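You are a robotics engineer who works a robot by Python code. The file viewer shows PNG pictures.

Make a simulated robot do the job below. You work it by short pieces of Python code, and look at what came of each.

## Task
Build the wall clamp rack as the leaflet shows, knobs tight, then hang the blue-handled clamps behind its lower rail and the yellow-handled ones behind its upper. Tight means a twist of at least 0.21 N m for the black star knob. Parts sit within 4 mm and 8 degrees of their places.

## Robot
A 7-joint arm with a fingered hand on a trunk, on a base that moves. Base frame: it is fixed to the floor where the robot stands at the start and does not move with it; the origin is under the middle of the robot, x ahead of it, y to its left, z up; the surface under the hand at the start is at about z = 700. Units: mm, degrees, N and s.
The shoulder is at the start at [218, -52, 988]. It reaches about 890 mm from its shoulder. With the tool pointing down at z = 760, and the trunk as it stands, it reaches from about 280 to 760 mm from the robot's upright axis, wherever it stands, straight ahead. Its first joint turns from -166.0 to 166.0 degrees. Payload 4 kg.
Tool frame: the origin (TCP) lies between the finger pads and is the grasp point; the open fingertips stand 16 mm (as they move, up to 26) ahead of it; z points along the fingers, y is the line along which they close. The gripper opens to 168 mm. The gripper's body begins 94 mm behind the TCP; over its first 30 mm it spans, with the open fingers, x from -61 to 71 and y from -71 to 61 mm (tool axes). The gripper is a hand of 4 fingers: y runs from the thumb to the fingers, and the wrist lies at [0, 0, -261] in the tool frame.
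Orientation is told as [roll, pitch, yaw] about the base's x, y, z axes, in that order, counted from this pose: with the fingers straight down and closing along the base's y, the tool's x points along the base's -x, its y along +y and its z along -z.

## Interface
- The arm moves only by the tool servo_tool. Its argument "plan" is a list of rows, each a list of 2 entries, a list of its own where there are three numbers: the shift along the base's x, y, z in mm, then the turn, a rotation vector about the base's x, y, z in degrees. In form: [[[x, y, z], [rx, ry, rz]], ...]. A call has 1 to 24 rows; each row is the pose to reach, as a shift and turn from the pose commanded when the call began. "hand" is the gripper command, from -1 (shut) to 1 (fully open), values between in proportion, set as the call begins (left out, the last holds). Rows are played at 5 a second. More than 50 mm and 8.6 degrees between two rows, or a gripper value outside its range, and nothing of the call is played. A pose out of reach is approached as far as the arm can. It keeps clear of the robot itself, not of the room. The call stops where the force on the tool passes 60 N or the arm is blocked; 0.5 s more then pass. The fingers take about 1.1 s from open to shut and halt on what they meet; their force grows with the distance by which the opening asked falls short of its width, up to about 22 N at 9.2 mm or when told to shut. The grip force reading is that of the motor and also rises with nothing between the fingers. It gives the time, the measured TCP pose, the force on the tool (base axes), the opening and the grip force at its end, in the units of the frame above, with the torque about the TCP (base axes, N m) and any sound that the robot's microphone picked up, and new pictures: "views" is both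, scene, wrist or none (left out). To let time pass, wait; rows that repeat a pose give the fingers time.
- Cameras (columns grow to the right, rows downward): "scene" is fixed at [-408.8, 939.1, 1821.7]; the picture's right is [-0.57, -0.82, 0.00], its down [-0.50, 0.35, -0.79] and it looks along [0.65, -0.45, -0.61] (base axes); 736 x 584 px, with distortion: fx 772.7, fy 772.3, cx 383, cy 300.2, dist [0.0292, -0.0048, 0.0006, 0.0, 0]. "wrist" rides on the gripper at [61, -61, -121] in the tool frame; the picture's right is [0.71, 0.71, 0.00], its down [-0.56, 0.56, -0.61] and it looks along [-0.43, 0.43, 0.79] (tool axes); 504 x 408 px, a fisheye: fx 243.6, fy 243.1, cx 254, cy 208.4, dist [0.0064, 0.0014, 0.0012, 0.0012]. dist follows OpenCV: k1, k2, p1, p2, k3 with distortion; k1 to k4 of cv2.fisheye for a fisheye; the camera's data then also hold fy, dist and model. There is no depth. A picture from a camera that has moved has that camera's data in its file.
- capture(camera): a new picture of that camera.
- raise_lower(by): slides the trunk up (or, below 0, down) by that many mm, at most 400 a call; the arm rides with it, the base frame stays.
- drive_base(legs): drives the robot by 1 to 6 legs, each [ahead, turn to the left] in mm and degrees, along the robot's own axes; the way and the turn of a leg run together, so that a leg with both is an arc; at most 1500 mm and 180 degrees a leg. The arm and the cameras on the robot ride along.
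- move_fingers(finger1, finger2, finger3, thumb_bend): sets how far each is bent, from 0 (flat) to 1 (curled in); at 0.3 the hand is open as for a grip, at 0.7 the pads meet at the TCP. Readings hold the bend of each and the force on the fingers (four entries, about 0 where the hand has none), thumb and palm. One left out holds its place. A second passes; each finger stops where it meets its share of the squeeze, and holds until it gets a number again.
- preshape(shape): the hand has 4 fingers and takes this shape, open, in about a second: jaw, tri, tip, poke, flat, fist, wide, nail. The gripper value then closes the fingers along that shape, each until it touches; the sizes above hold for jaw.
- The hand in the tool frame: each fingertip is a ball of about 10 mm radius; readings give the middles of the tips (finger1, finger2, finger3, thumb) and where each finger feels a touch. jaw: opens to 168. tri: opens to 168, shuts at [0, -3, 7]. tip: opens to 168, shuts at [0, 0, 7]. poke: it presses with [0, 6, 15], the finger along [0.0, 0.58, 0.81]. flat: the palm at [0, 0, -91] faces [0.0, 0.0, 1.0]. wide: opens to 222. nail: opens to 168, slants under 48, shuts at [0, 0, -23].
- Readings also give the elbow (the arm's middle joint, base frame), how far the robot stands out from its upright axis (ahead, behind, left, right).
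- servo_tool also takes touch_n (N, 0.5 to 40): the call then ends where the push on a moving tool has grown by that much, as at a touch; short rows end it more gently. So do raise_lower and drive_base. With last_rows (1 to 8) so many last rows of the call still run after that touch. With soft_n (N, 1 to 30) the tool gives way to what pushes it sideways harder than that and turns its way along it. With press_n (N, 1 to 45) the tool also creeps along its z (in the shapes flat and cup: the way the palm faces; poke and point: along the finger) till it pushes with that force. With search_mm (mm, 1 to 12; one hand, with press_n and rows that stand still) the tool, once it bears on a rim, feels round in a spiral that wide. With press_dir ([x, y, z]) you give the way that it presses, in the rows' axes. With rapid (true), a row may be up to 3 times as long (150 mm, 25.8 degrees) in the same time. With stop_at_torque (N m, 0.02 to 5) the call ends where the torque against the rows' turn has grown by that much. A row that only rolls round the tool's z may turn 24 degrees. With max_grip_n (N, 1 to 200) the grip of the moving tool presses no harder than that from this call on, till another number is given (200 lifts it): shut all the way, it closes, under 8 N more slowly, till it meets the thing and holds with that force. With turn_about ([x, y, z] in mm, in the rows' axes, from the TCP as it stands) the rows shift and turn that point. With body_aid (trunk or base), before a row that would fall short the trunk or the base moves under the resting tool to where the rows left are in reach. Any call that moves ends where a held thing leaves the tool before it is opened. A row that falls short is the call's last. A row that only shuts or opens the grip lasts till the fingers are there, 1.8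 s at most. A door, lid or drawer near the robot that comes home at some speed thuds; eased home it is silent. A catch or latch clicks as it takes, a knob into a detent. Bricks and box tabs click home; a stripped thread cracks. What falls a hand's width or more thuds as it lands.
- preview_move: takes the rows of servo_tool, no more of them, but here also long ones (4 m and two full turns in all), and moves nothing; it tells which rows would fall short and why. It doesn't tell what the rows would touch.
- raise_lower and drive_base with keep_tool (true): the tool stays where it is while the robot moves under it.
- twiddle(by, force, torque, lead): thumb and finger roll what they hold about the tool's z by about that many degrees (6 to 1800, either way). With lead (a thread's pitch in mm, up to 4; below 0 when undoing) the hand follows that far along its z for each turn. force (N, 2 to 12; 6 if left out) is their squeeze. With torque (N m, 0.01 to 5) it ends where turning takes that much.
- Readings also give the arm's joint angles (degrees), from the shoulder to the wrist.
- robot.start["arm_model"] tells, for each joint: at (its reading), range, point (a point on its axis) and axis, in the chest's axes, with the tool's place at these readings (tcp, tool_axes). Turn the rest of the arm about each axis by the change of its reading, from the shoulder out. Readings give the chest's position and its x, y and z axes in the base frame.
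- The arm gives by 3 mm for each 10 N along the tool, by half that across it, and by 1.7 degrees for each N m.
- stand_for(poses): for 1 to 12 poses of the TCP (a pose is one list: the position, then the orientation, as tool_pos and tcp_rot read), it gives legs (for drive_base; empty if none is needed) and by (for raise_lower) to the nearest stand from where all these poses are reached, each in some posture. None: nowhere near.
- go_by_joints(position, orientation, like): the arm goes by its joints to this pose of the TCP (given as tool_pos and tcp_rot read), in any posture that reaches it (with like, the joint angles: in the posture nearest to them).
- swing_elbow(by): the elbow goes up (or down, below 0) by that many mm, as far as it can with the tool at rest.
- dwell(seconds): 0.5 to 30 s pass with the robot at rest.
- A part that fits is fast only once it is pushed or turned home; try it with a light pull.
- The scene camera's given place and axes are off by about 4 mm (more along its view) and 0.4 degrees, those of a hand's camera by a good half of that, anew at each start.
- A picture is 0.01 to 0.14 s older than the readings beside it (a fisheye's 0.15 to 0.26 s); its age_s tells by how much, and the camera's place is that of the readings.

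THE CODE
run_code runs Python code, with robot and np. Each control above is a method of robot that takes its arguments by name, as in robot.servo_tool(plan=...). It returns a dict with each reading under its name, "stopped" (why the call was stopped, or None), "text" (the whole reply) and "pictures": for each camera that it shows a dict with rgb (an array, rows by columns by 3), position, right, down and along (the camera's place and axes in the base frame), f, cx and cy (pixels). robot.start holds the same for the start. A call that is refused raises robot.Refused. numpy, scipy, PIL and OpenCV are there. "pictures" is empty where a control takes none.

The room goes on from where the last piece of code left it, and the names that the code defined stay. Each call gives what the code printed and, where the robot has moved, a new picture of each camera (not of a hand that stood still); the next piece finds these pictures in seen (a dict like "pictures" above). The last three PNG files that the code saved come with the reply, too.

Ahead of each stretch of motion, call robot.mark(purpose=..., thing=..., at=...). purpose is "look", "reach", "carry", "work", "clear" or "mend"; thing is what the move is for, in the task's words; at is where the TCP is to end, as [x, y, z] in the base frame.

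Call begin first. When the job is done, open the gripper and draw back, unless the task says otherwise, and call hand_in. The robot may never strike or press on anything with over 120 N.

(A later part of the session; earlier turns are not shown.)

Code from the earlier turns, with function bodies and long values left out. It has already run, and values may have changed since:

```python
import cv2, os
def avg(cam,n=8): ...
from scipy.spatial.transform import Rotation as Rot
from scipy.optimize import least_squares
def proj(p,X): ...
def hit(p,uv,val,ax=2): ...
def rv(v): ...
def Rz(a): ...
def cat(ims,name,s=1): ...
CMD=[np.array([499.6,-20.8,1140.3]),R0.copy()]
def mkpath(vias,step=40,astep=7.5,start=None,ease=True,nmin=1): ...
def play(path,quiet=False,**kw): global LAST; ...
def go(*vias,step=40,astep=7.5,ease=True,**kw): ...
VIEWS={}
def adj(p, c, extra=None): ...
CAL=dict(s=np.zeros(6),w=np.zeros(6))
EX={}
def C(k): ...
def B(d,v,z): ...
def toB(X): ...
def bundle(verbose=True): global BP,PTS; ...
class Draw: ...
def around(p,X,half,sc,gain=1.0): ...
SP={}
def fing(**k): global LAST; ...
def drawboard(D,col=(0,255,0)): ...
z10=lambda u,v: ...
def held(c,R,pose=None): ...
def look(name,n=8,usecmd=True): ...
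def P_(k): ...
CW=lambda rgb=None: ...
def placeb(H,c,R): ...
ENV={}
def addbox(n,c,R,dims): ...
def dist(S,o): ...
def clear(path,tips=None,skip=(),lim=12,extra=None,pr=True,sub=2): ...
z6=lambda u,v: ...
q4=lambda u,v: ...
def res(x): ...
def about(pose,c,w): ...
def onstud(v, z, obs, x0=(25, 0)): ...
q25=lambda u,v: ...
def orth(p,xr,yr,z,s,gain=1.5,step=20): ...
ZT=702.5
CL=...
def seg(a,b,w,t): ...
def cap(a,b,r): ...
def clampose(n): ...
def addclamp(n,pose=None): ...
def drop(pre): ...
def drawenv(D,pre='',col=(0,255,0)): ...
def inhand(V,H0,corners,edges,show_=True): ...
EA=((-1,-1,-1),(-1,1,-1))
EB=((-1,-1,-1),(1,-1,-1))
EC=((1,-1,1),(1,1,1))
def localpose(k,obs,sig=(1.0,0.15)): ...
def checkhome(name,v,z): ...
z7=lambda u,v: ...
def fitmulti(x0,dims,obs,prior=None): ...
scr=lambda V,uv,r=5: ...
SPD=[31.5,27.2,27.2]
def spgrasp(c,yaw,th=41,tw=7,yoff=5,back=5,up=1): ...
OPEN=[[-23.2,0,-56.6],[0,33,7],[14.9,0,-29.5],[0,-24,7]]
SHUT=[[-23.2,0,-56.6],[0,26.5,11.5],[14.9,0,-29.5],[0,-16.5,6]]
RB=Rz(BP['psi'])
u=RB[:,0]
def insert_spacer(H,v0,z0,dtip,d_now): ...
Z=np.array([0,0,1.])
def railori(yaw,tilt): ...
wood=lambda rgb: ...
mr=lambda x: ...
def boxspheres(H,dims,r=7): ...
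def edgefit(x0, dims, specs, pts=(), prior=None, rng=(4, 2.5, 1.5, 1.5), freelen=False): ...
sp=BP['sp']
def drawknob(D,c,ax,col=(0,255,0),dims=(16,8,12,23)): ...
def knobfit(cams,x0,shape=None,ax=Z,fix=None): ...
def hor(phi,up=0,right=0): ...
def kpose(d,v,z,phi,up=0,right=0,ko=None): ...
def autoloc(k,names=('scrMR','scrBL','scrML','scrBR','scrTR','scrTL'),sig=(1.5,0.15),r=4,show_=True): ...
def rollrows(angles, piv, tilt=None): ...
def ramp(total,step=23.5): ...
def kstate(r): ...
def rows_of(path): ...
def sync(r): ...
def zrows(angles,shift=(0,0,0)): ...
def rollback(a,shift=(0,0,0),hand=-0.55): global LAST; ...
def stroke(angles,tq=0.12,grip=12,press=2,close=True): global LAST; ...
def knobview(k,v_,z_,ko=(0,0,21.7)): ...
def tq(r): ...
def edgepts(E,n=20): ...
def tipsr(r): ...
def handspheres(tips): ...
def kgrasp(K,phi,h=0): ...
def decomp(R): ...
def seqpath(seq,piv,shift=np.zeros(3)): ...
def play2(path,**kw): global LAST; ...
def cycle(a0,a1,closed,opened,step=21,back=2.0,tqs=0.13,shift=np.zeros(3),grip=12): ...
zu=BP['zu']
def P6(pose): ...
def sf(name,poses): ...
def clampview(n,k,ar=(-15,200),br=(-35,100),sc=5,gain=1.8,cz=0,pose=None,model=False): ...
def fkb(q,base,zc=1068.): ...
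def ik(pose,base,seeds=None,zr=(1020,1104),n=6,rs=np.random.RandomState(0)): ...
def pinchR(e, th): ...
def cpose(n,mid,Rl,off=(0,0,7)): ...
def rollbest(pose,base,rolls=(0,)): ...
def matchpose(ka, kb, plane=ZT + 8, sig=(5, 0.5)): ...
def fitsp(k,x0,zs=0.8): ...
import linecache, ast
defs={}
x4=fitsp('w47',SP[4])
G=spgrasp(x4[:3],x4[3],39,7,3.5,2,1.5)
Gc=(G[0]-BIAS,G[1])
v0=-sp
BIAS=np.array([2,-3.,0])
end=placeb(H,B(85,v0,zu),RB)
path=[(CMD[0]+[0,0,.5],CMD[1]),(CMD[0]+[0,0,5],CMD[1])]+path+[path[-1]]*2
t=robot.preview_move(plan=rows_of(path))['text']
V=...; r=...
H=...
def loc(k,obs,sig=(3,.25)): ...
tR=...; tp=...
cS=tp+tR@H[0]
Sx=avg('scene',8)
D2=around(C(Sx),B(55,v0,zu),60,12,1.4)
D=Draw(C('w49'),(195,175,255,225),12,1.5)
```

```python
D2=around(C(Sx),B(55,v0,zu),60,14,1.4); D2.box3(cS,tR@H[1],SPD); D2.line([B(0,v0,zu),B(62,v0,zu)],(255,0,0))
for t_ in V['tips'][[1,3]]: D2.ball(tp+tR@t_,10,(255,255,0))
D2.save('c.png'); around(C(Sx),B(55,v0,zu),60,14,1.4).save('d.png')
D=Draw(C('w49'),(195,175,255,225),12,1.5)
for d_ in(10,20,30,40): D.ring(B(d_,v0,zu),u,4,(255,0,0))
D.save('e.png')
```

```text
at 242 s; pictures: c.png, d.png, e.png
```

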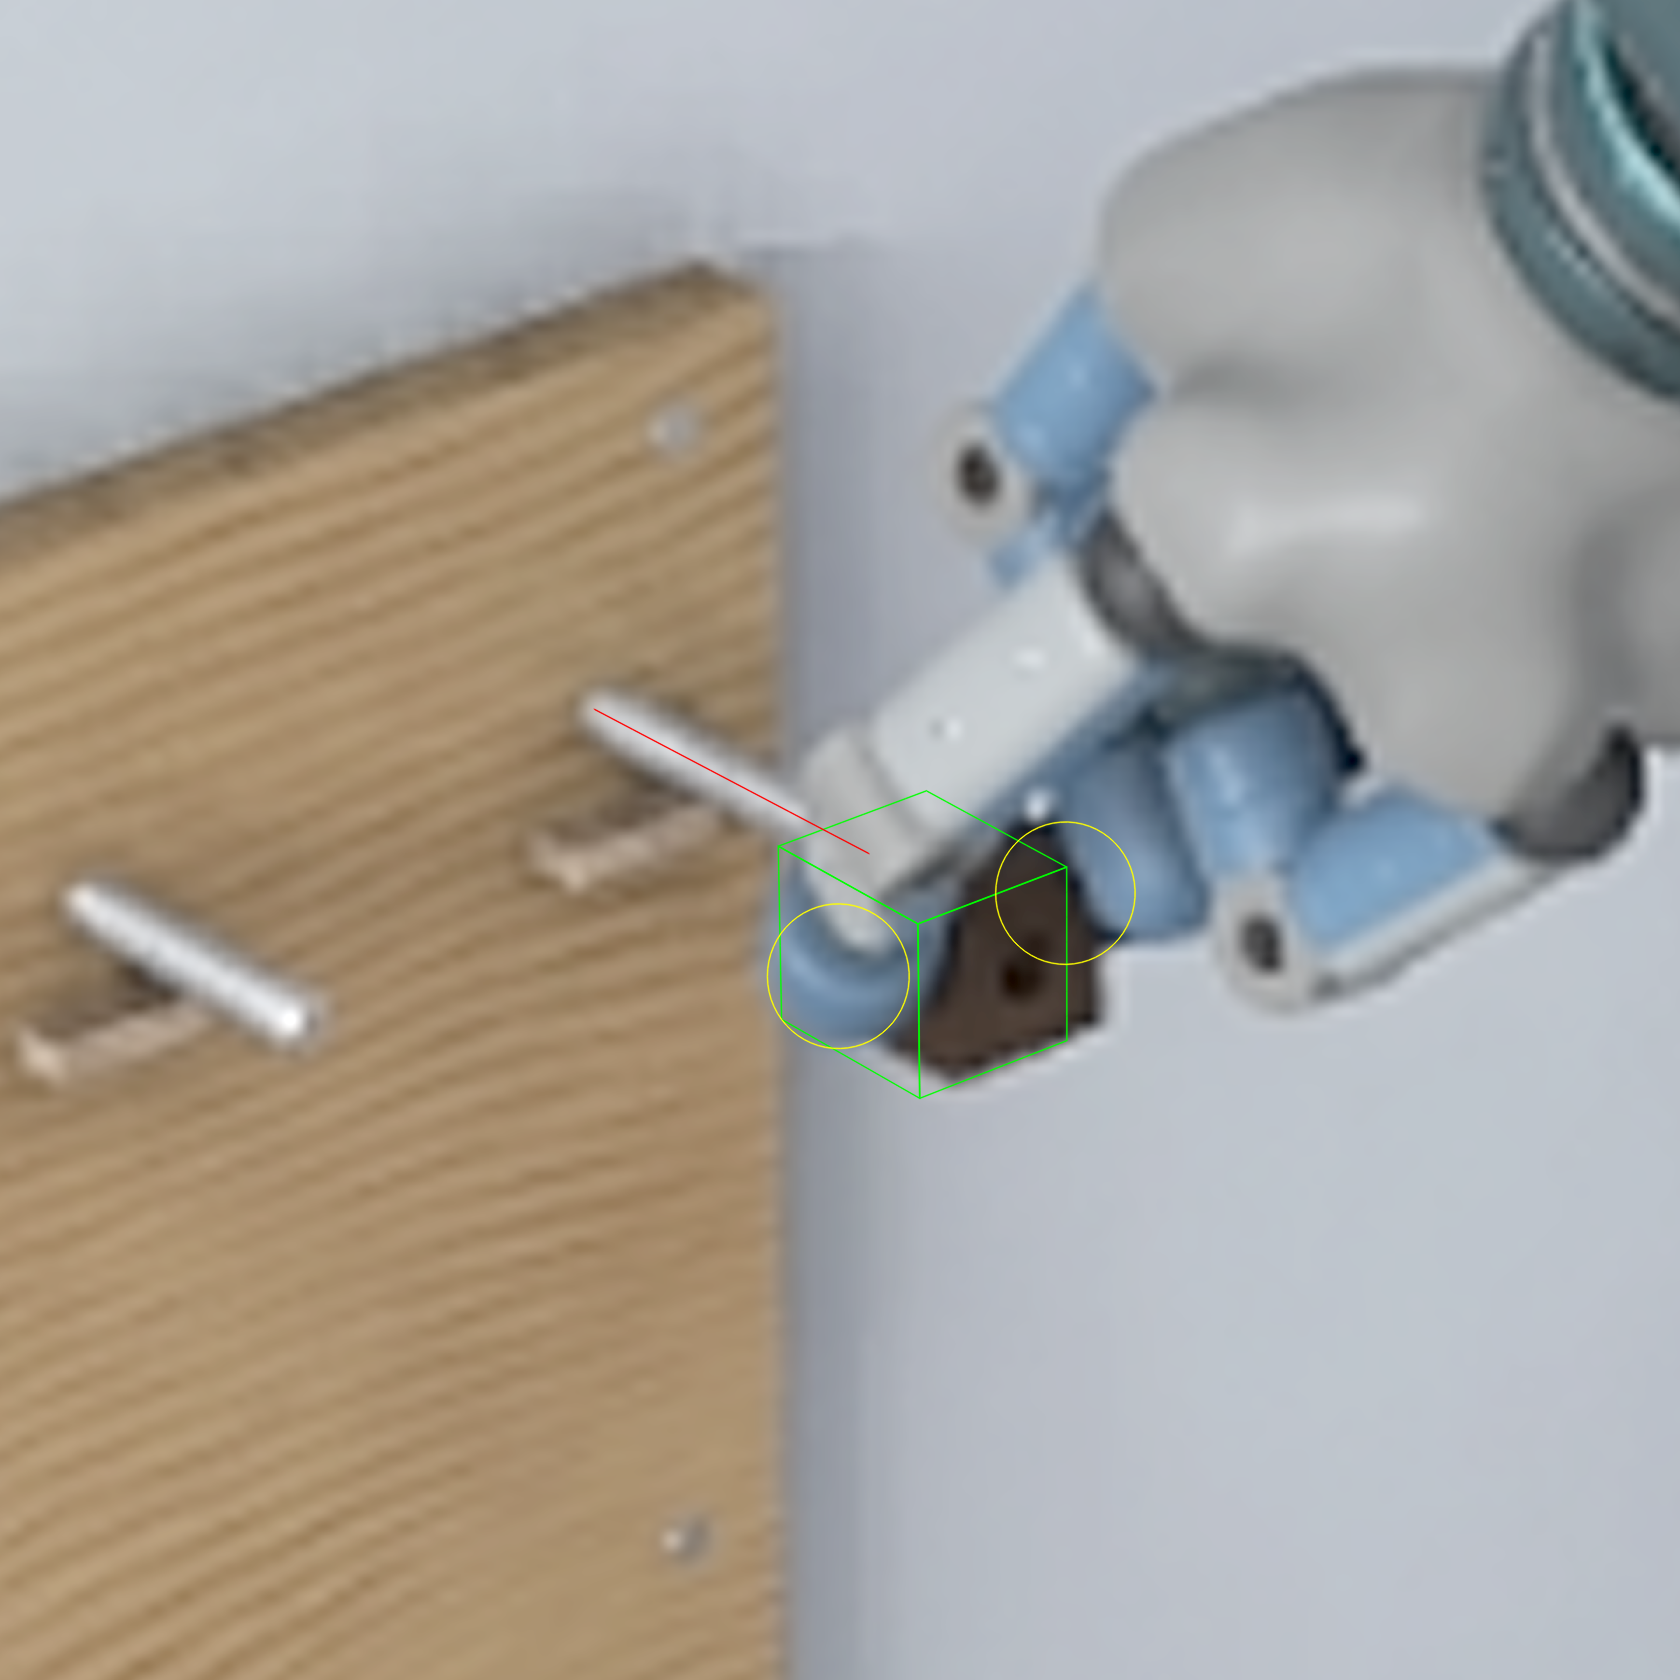

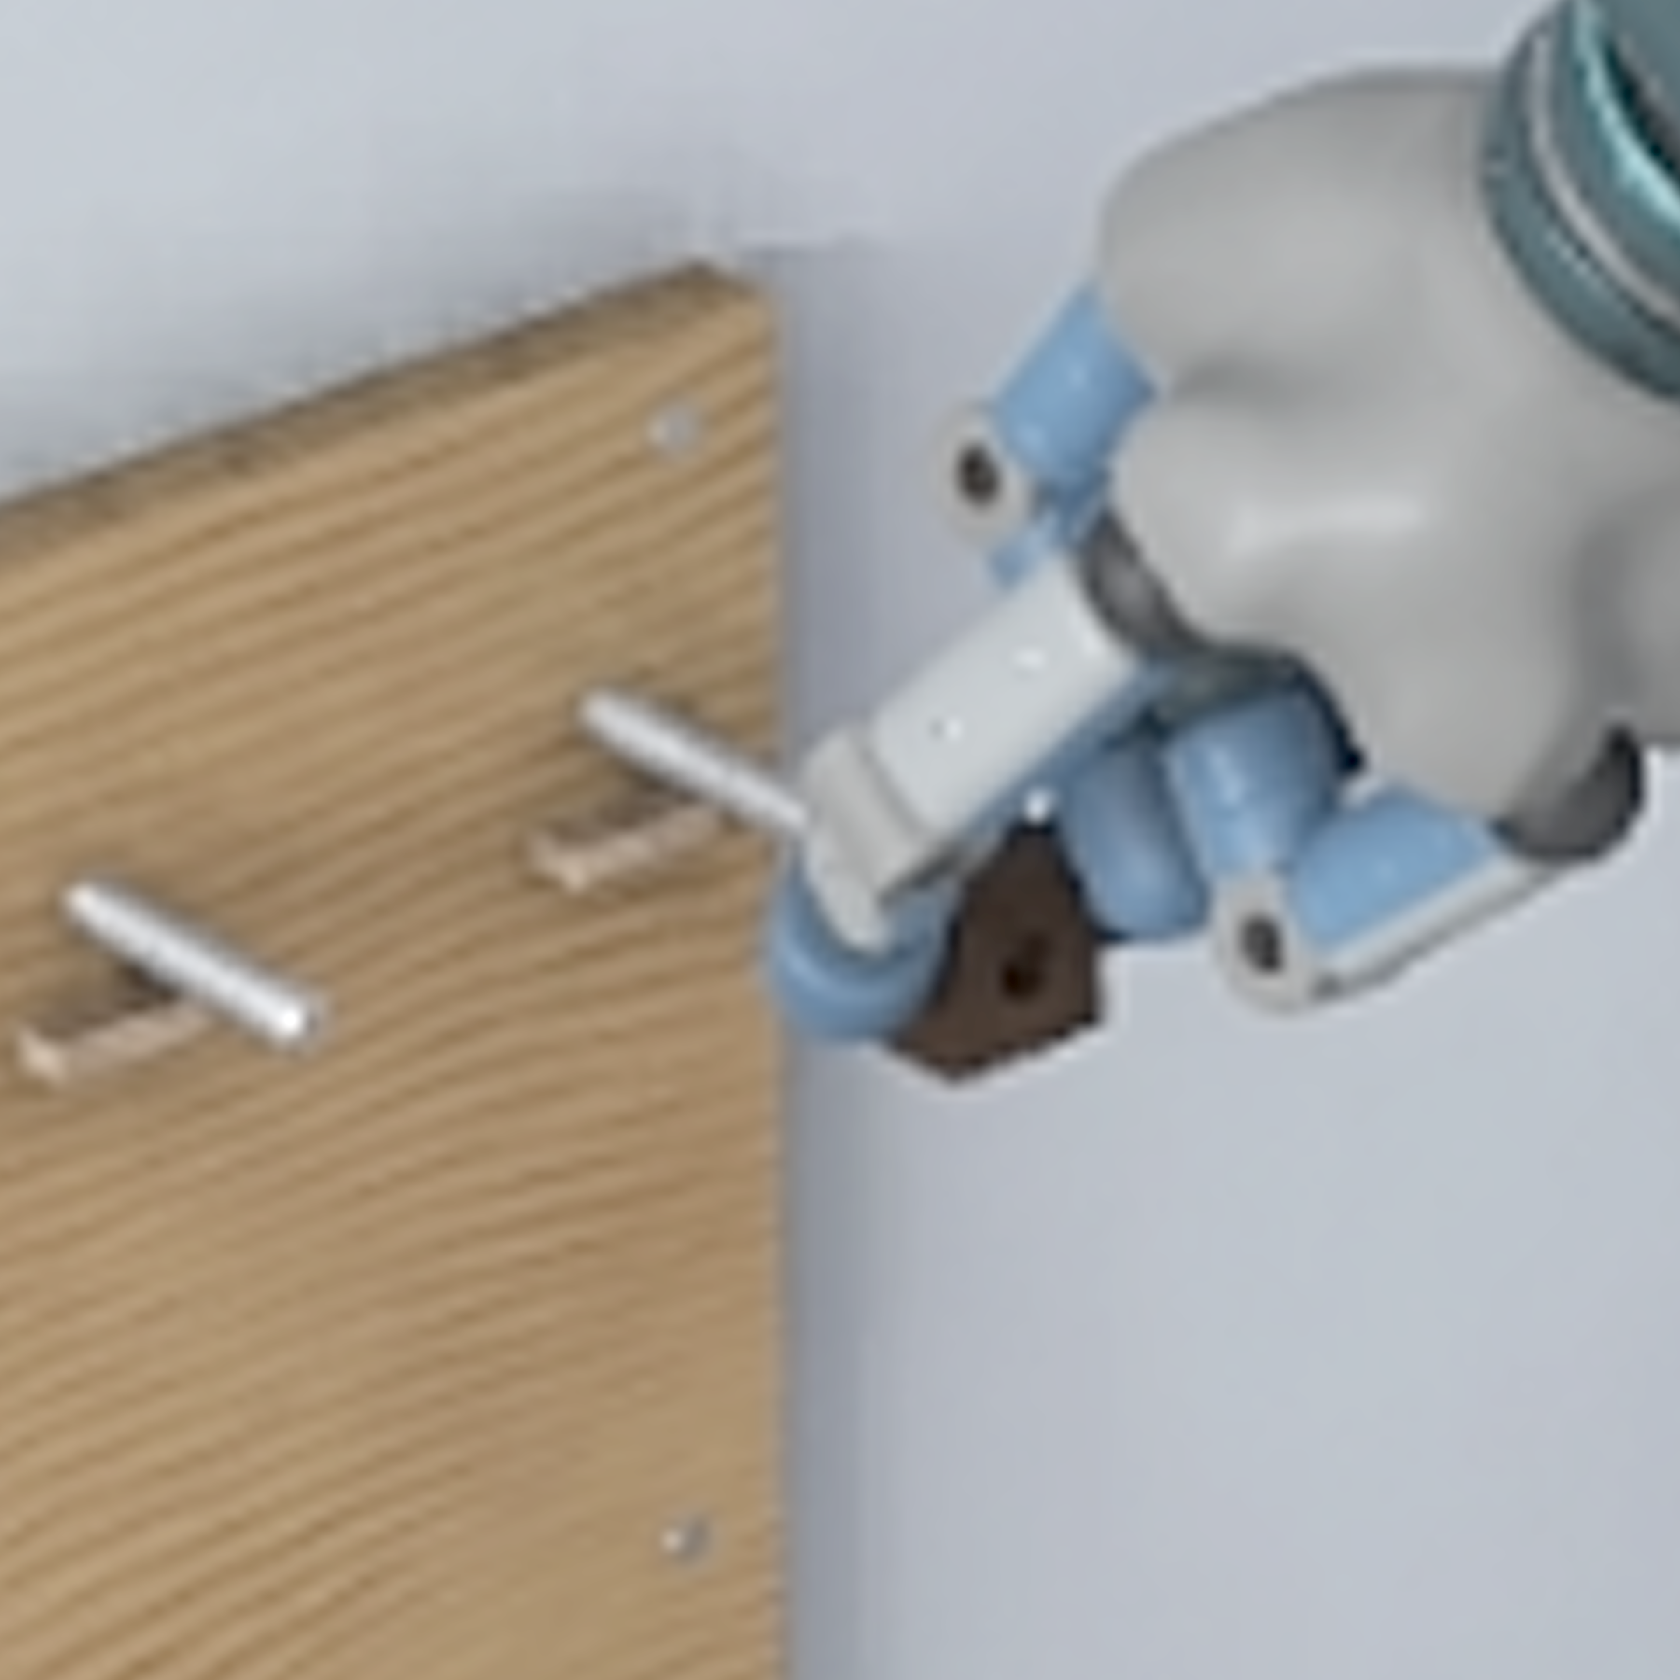

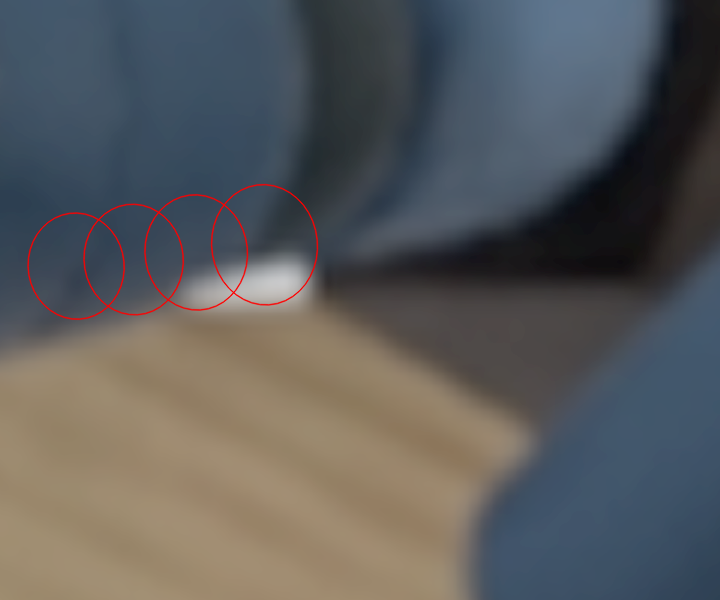

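```python
print(defs['fitpicks'][0][1]); print(defs['around'][0][1]); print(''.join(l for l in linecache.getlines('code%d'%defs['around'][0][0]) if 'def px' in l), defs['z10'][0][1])
def jointsp(k,Sc,obs,wc,we,sc_,hole=None,sig=(3,.25),x0=None,extra=None):
    # wc: wrist corners (px), we: wrist edge points, sc_: scene corners (px)
    v=VIEWS[k]; cs=C(Sc); h=np.array(SPD)/2; c0,R0_=x0
    def parts(x): return adj(v,CAL['w'],x[:6]),c0+x[6:9],rv(x[9:12])@R0_
    def res(x):
        cam,c,R=parts(x); o=[(proj(cam,[PTS[n] for n in obs])-np.array(list(obs.values()))).ravel()/.4,x[:3]/sig[0],x[3:6]/sig[1],x[9:]/3]
        for s_,uv in wc.items(): o.append((proj(cam,c+R@(h*s_))[0]-uv)/.4)
        for (s1,s2),uv in we:
            a,b=proj(cam,[c+R@(h*s1),c+R@(h*s2)]); t=(b-a)/np.linalg.norm(b-a); o.append([(t[0]*(uv[1]-a[1])-t[1]*(uv[0]-a[0]))/.4])
        for s_,uv in sc_.items(): o.append((proj(cs,c+R@(h*s_))[0]-uv)/.4)
        if extra: o.append(extra(cam))
        return np.concatenate(o)
    so=least_squares(res,np.zeros(12)); EX[k]=so.x[:6]; cam,c,R=parts(so.x); tp=P_(k)
    sd=np.sqrt(np.diag(RB.T@np.linalg.inv(so.jac.T@so.jac)[6:9,6:9]@RB))
    print('res',so.fun.round(1)); print('real-cmd',RB.T@(tp[0]-CMD[0]),'spacer',toB(c),'sd',sd,np.degrees(Rot.from_matrix(RB.T@R).as_rotvec()),'in hand',held(c,R,tp)[0]); return c,R
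q=lambda a,b:np.array(D2.px(a,b),float)
obs={'scrMR':scr(V,(613/2.5,208/2.5),3),'scrML':(860/2.5+.5,457/2.5+.5),'tLM':scr(V,(880/2.5,163/2.5),2)}
def studedge(cam,v_,uv,d_):
    ring=np.array([B(d_,v_+4*np.cos(t),zu+4*np.sin(t)) for t in np.linspace(0,6.28,40)]); a,b=proj(cam,[B(d_-5,v_,zu),B(d_+5,v_,zu)]); t=(b-a)/np.linalg.norm(b-a); n=np.array([-t[1],t[0]]); n*=np.sign(n[1])
    return [(np.max(proj(cam,ring)@n)-np.dot(uv,n))/.5]
cS,RS=jointsp('w49',Sx,obs,{k:z10(*v_) for k,v_ in {(-1,-1,-1):(658,288),(-1,-1,1):(490,684),(1,-1,1):(212,690)}.items()},[(k,z10(*v_)) for k,v_ in[(EA,(915,525)),(EB,(490,333)),(EC,(390,805))]],
  {(-1,1,-1):q(955,1084),(-1,-1,-1):q(1103,1020),(-1,0,0):q(1024,968)},x0=(cS,tR@H[1]),extra=lambda cam:studedge(cam,v0,(195+260/12,175+313/12),38))
D2=around(C(Sx),B(55,v0,zu),40,14,1.4); D2.box3(cS,RS,SPD); D=Draw(C('w49'),(200,130,320,240),8,1.8); D.box3(cS,RS,SPD); D.ring(B(38,v0,zu),u,4,(255,0,0)); cat([D.im,D2.im],'f.png')
```

```text
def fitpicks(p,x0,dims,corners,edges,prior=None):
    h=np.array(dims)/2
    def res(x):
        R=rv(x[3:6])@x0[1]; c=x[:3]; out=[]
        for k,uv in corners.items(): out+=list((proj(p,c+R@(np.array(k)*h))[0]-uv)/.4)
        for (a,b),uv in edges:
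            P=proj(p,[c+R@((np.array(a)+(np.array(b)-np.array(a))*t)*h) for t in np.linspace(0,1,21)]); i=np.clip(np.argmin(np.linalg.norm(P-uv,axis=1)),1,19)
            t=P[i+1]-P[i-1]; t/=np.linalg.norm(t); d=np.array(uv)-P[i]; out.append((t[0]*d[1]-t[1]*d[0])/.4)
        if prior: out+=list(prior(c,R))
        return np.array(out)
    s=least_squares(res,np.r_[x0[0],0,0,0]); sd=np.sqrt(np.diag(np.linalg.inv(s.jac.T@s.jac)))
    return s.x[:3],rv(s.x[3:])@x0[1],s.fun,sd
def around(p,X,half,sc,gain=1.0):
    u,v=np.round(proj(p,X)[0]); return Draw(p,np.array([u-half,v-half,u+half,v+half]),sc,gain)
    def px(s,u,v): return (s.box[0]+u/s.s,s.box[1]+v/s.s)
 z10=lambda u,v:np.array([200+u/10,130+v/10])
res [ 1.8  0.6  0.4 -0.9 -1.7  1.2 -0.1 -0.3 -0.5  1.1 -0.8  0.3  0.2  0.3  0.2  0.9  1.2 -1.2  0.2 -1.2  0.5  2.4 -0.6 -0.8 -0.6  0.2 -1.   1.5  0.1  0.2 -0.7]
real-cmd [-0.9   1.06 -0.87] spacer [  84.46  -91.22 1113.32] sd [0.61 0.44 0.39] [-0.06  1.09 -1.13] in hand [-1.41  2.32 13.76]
at 242 s; pictures: none, as the robot has not moved
```

```python
tp,tR=P_('w49'); H=held(cS,RS,(tp,tR)); 
# express in the commanded tool frame, so that placeb lands the spacer where it is asked
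BIAS=tp-CMD[0]; H=(CMD[1].T@(cS-tp),CMD[1].T@RS)
path=insert_spacer(H,v0,zu-0.2,BP['lo'],83); clear(path[:-2],skip=('stud',)); print(len(path))
robot.mark(purpose='carry',thing='spacer onto the upper right stud',at=path[-3][0].tolist())
r=play(path,touch_n=3); print(r.get('touch'))
def checkup(name,v):
    V=look(name,usecmd=False); tp,tR=V['pose']; tp=tp+BIAS*0.5; print('spacer by hand',toB(tp+tR@H[0])-[0,v,zu])
    D=Draw(CW(V['rgb']),np.array([200,130,320,240]),7,1.8); D.box3(*H,SPD,(255,0,255))
    S=avg('scene',5); D2=around(C(S),B(16,v,zu),30,12,1.5); D2.box3(B(16,v,zu),RB,SPD); cat([D.im,D2.im],'a.png')
checkup('w50',v0)
```

```text
clear {'board': (8.4, 'f4t', 18)}
21
clock=247.1; stopped=None; tool_pos=[806.9, 133.7, 1126.7]; tcp_rot=[7.2, -47.0, 7.7]; contact_force=[-1.7, -0.3, -1.3]; wrist_torque=[0.01, 0.02, 0.0]; grip_width=52.8; gripper_force=2.0; bend=[1.0, 0.61, 0.87, 0.66]; finger forces=[0.0, 2.3, 0.1, 0.0, 1.9, 0.0]; fingertips=[[-22.8, 0.6, -55.3], [0.1, 27.2, 10.1], [16.4, -0.2, -25.6], [-0.1, -17.6, 7.7]]; joint angles=[41.4, -59.1, 2.9, 99.3, 0.0, 30.3, -83.4]
  err [-1.62  0.13  0.96] [0.05 0.14 0.14]
[None, [-0.1, 18.8, 7.5], None, [-0.6, -9.1, 7.6]]
spacer by hand [12.86  0.16  1.3 ]
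at 247 s; pictures: scene, wrist, a.png
```

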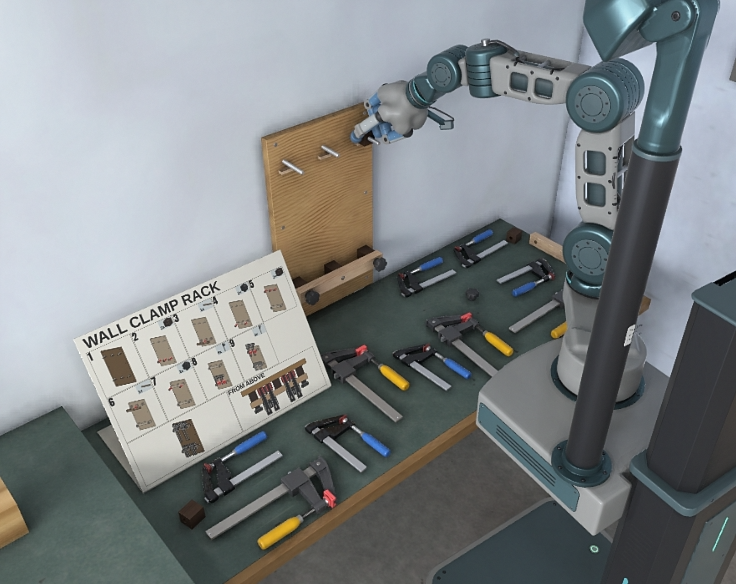

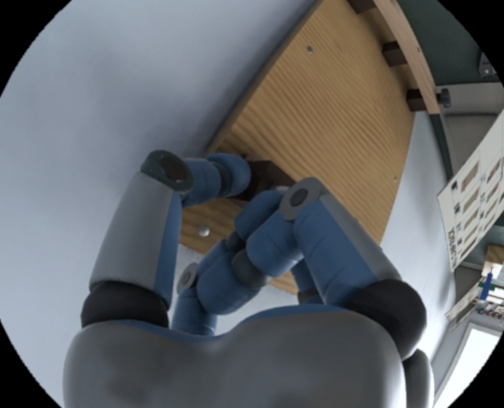

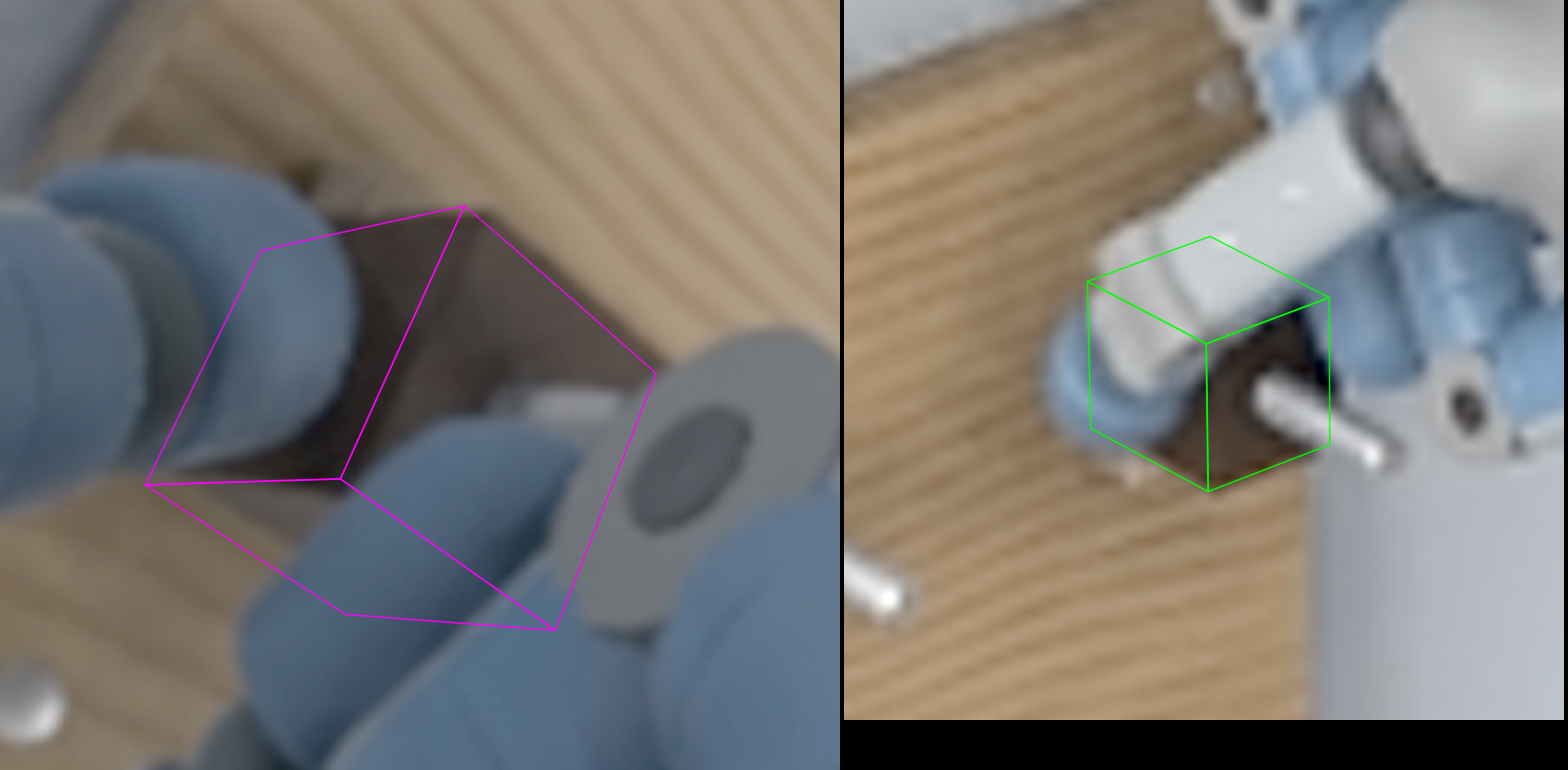

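```python
addbox('SU1',B(16,-sp,zu),RB,SPD); BIAS=np.array([1.5,-1.0,0])
s=SP[5]
for th,tw,back,up in((41,7,4,1),(39,7,3,1.5)): print(clear([spgrasp(s[:3],s[3],th,tw,4.5,back,up)],OPEN,skip=('S5',),pr=False))
G=spgrasp(s[:3],s[3],41,7,4.5,4,1)
robot.mark(purpose='clear',thing='spacer on the upper right stud',at=(CMD[0]-50*u+[0,0,25]).tolist())
fing(finger2=0.59,thumb_bend=0.633)
pre=(G[0]+Z*40-G[1][:,2]*8-BIAS,G[1])
path=mkpath([(CMD[0]-u*14+[0,0,12],CMD[1]),(CMD[0]-u*58+[0,0,22],CMD[1]),(B(125,-230,1070),Rz(-18)@CMD[1]),(B(115,-450,850),Rz(12)@G[1]),pre],step=45); path+=[path[-1]]*2; clear(path,OPEN); print(len(path))
t=robot.preview_move(plan=rows_of(path[:24]))['text']; print(t[:100])
robot.mark(purpose='reach',thing='spacer for the upper middle stud',at=G[0].tolist())
if t.startswith('every'):
    r=play(path); V=look('w51'); EX['w51']=np.r_[BIAS,0,0,0]; x5=fitsp('w51',s)
    D=Draw(C('w51'),(100,20,400,260),4,1.5); D.box3(x5[:3],Rz(x5[3]),SPD); drawenv(D,'B2',(255,255,0)); D.save('b.png')
```

```text
{'table': (4.2, 'f4t', 0), 'B2bar': (10.7, 'f1k', 0), 'RB': (2.8, 'f4t', 0)}
{'table': (4.6, 'f4t', 0), 'RB': (1.9, 'f4t', 0)}
clock=248.3; stopped=None; contact_force=[-0.2, -0.5, 1.6]; grip_width=55.2; bend=[1.0, 0.57, 0.88, 0.63]; finger forces=[0.0, 0.0, 0.1, 0.0, 0.0, 0.0]; fingertips=[[-22.8, 0.6, -55.3], [-0.3, 35.7, 8.5], [15.8, -0.5, -26.8], [0.3, -23.7, 5.8]]
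clear {'SU1': (4.7, 'f4t', 0)}
18
every row is in reach
fingertips at the last pose, as now bent (base frame): [[775.0, -285.0, 826.0]
clock=252.1; stopped=None; tool_pos=[786.2, -301.1, 769.0]; tcp_rot=[6.7, -41.0, -72.3]; contact_force=[-0.4, 0.1, 0.0]; wrist_torque=[0.04, 0.03, -0.02]; grip_width=55.3; gripper_force=0.0; bend=[1.0, 0.59, 0.88, 0.63]; finger forces=[0.1, 0.0, 0.0, 0.1, 0.0, 0.0]; fingertips=[[-22.8, 0.6, -55.3], [-0.1, 32.1, 7.0], [15.8, -0.5, -26.8], [0.3, -23.7, 5.8]]; joint angles=[44.9, -34.4, 58.1, 88.7, 31.3, 3.7, -41.2]
  err [-0.94 -0.37 -0.6 ] [-0.07  0.22  0.04]
fit [ 799.62 -313.08  716.53  -74.23] [42] 0.19860974600026216
at 252 s; pictures: scene, wrist, a.png, b.png
```

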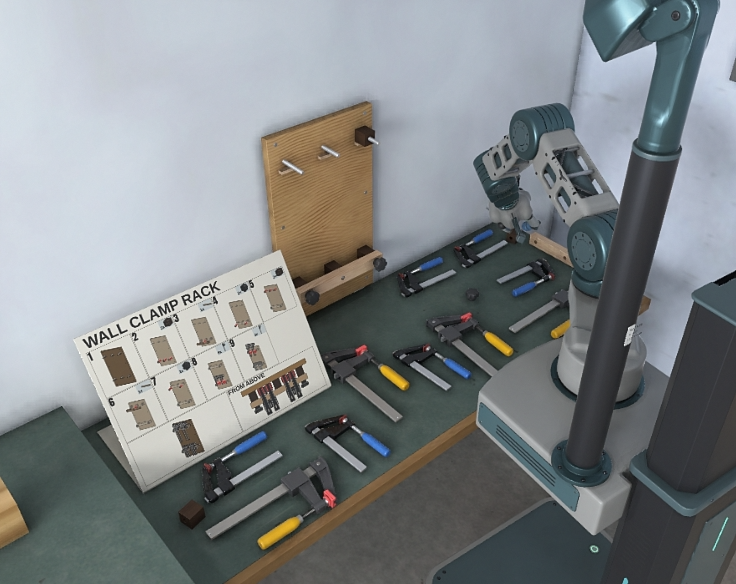

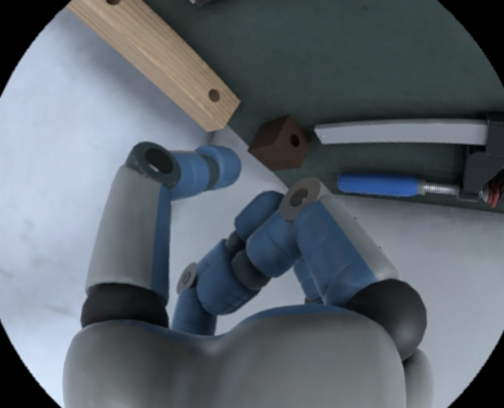

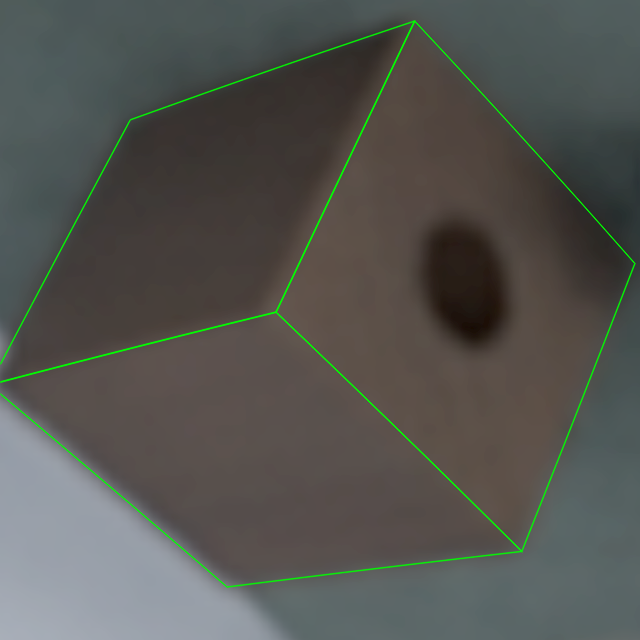

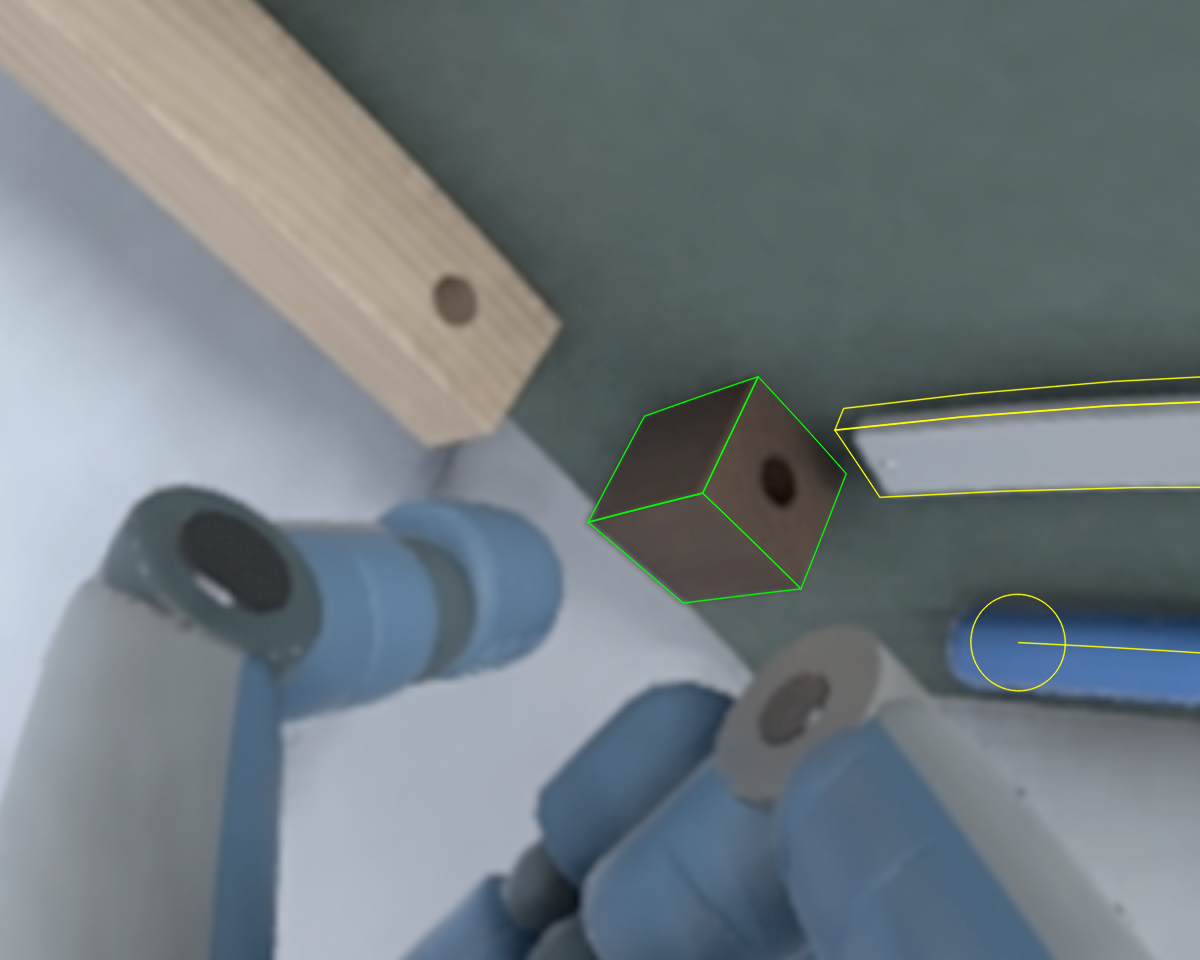

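```python
c=C('w51'); print(hit(c,(240.5,100.75),ZT),hit(c,(223.75,128),ZT+28),hit(c,(207,131.75),ZT+28),hit(c,(213.75,95),ZT+14),ENV['RB'][1:])
G=spgrasp(x5[:3],x5[3],41,7,4.5,4.5,0.3); Gc=(G[0]-BIAS,G[1]); clear([G],OPEN,skip=('S5',))
r=go((Gc[0]+Z*14-Gc[1][:,2]*3,Gc[1]),Gc,step=22)
r=fing(finger2=0.7,thumb_bend=0.67); print(r.get('touch'))
H=held(x5[:3],Rz(x5[3]),G); H=(H[0]+[-.7,0,1.8],H[1]); print(H[0])
assert min(r['finger forces'][1],r['finger forces'][4])>0.7
drop('S5'); v0=0; BIAS=RB@np.array([-1,1,-.8])
end=placeb(H,B(74,v0,zu),RB)
robot.mark(purpose='carry',thing='spacer to the upper middle stud',at=end[0].tolist())
path=mkpath([(CMD[0]+[-3,4,45],CMD[1]),placeb(H,B(125,-330,930),Rz(-35)),placeb(H,B(120,-110,1085),Rz(-2)),placeb(H,B(98,-15,zu),Rz(6)),end],step=45); path=[(CMD[0]+[0,0,.5],CMD[1]),(CMD[0]+[0,0,5],CMD[1])]+path+[path[-1]]*2; clear(path[3:],SHUT,extra=boxspheres(H,SPD)); print(len(path))
t=robot.preview_move(plan=rows_of(path[:24]))['text']; print(t[:100])
def spviews(k,v0):
    global V,Sx,D2
    V=look(k); EX[k]=np.r_[BIAS,0,0,0]; D=Draw(CW(V['rgb']),np.array([200,130,320,240]),10,1.8); D.box3(*H,SPD); D.save('a.png')
    D=Draw(C(k),np.array([0,0,504,408]),2.5,1.2); drawboard(D); D.save('b.png')
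    Sx=avg('scene',8); tp,tR=P_(k); D2=around(C(Sx),B(65,v0,zu),30,16,1.4); D2.box3(tp+tR@H[0],tR@H[1],SPD); D2.line([B(0,v0,zu),B(50,v0,zu)],(255,0,0)); D2.save('c.png')
if t.startswith('every'):
    r=play(path); print(r.get('touch')); spviews('w52',v0)
```

```text
[ 764.76 -335.65  702.5 ] [ 764.55 -335.05  730.5 ] [ 766.81 -355.22  730.5 ] [ 744.97 -338.16  716.5 ] (array([ 655. , -355. ,  717.5]), array([[-0.11, -0.99,  0.  ],
       [ 0.99, -0.11,  0.  ],
       [ 0.  ,  0.  ,  1.  ]]), array([ 10., 117.,  15.]))
clear {'table': (3.5, 'f4t', 0), 'B2bar': (9.0, 'f1k', 0), 'RB': (4.6, 'f4t', 0)}
clock=253.3; stopped=None; tool_pos=[789.7, -304.2, 723.5]; tcp_rot=[6.7, -41.0, -74.0]; contact_force=[-1.2, 0.7, -0.2]; wrist_torque=[-0.02, -0.02, 0.01]; grip_width=55.3; gripper_force=0.0; bend=[1.0, 0.59, 0.88, 0.63]; finger forces=[0.0, 0.0, 0.0, 0.0, 0.1, 0.0]; fingertips=[[-22.8, 0.6, -55.3], [-0.1, 32.1, 7.0], [15.8, -0.5, -26.8], [0.3, -23.7, 5.8]]; joint angles=[42.5, -31.5, 67.1, 82.0, 31.8, 2.3, -39.2]
  err [-0.43 -0.05  0.57] [-0.06  0.22  0.04]
clock=254.5; stopped=None; contact_force=[-0.2, -0.9, 0.7]; grip_width=52.5; bend=[1.0, 0.6, 0.88, 0.67]; finger forces=[0.0, 2.0, 0.0, 0.0, 2.0, 0.1]; fingertips=[[-22.8, 0.6, -55.3], [0.1, 29.1, 9.5], [15.8, -0.5, -26.8], [-0.8, -15.0, 5.7]]
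[None, [-0.2, 21.4, 8.8], None, [0.2, -6.3, 7.7]]
[-3.9   4.11 13.65]
clear {'studUM': (8.4, 'held', 17)}
21
every row is in reach
fingertips at the last pose, as now bent (base frame): [[719.0, 211.0, 1180.0]
clock=258.9; stopped=None; tool_pos=[736.7, 220.5, 1123.7]; tcp_rot=[6.9, -40.9, 6.5]; contact_force=[-0.3, 0.1, -0.6]; wrist_torque=[-0.02, 0.0, -0.01]; grip_width=52.1; gripper_force=2.3; bend=[1.0, 0.6, 0.88, 0.67]; finger forces=[0.0, 1.9, 0.0, 0.0, 2.0, 0.0]; fingertips=[[-22.8, 0.6, -55.3], [0.7, 28.8, 10.9], [15.8, -0.5, -26.8], [-0.8, -15.0, 5.7]]; joint angles=[29.6, -68.1, -4.6, 104.5, 18.3, 39.4, -77.3]
  err [-0.03  1.28 -0.45] [-0.09  0.09 -0.08]
[None, [-0.2, 21.1, 9.3], None, [0.1, -6.5, 7.8]]
at 259 s; pictures: scene, wrist, a.png, b.png, c.png
```

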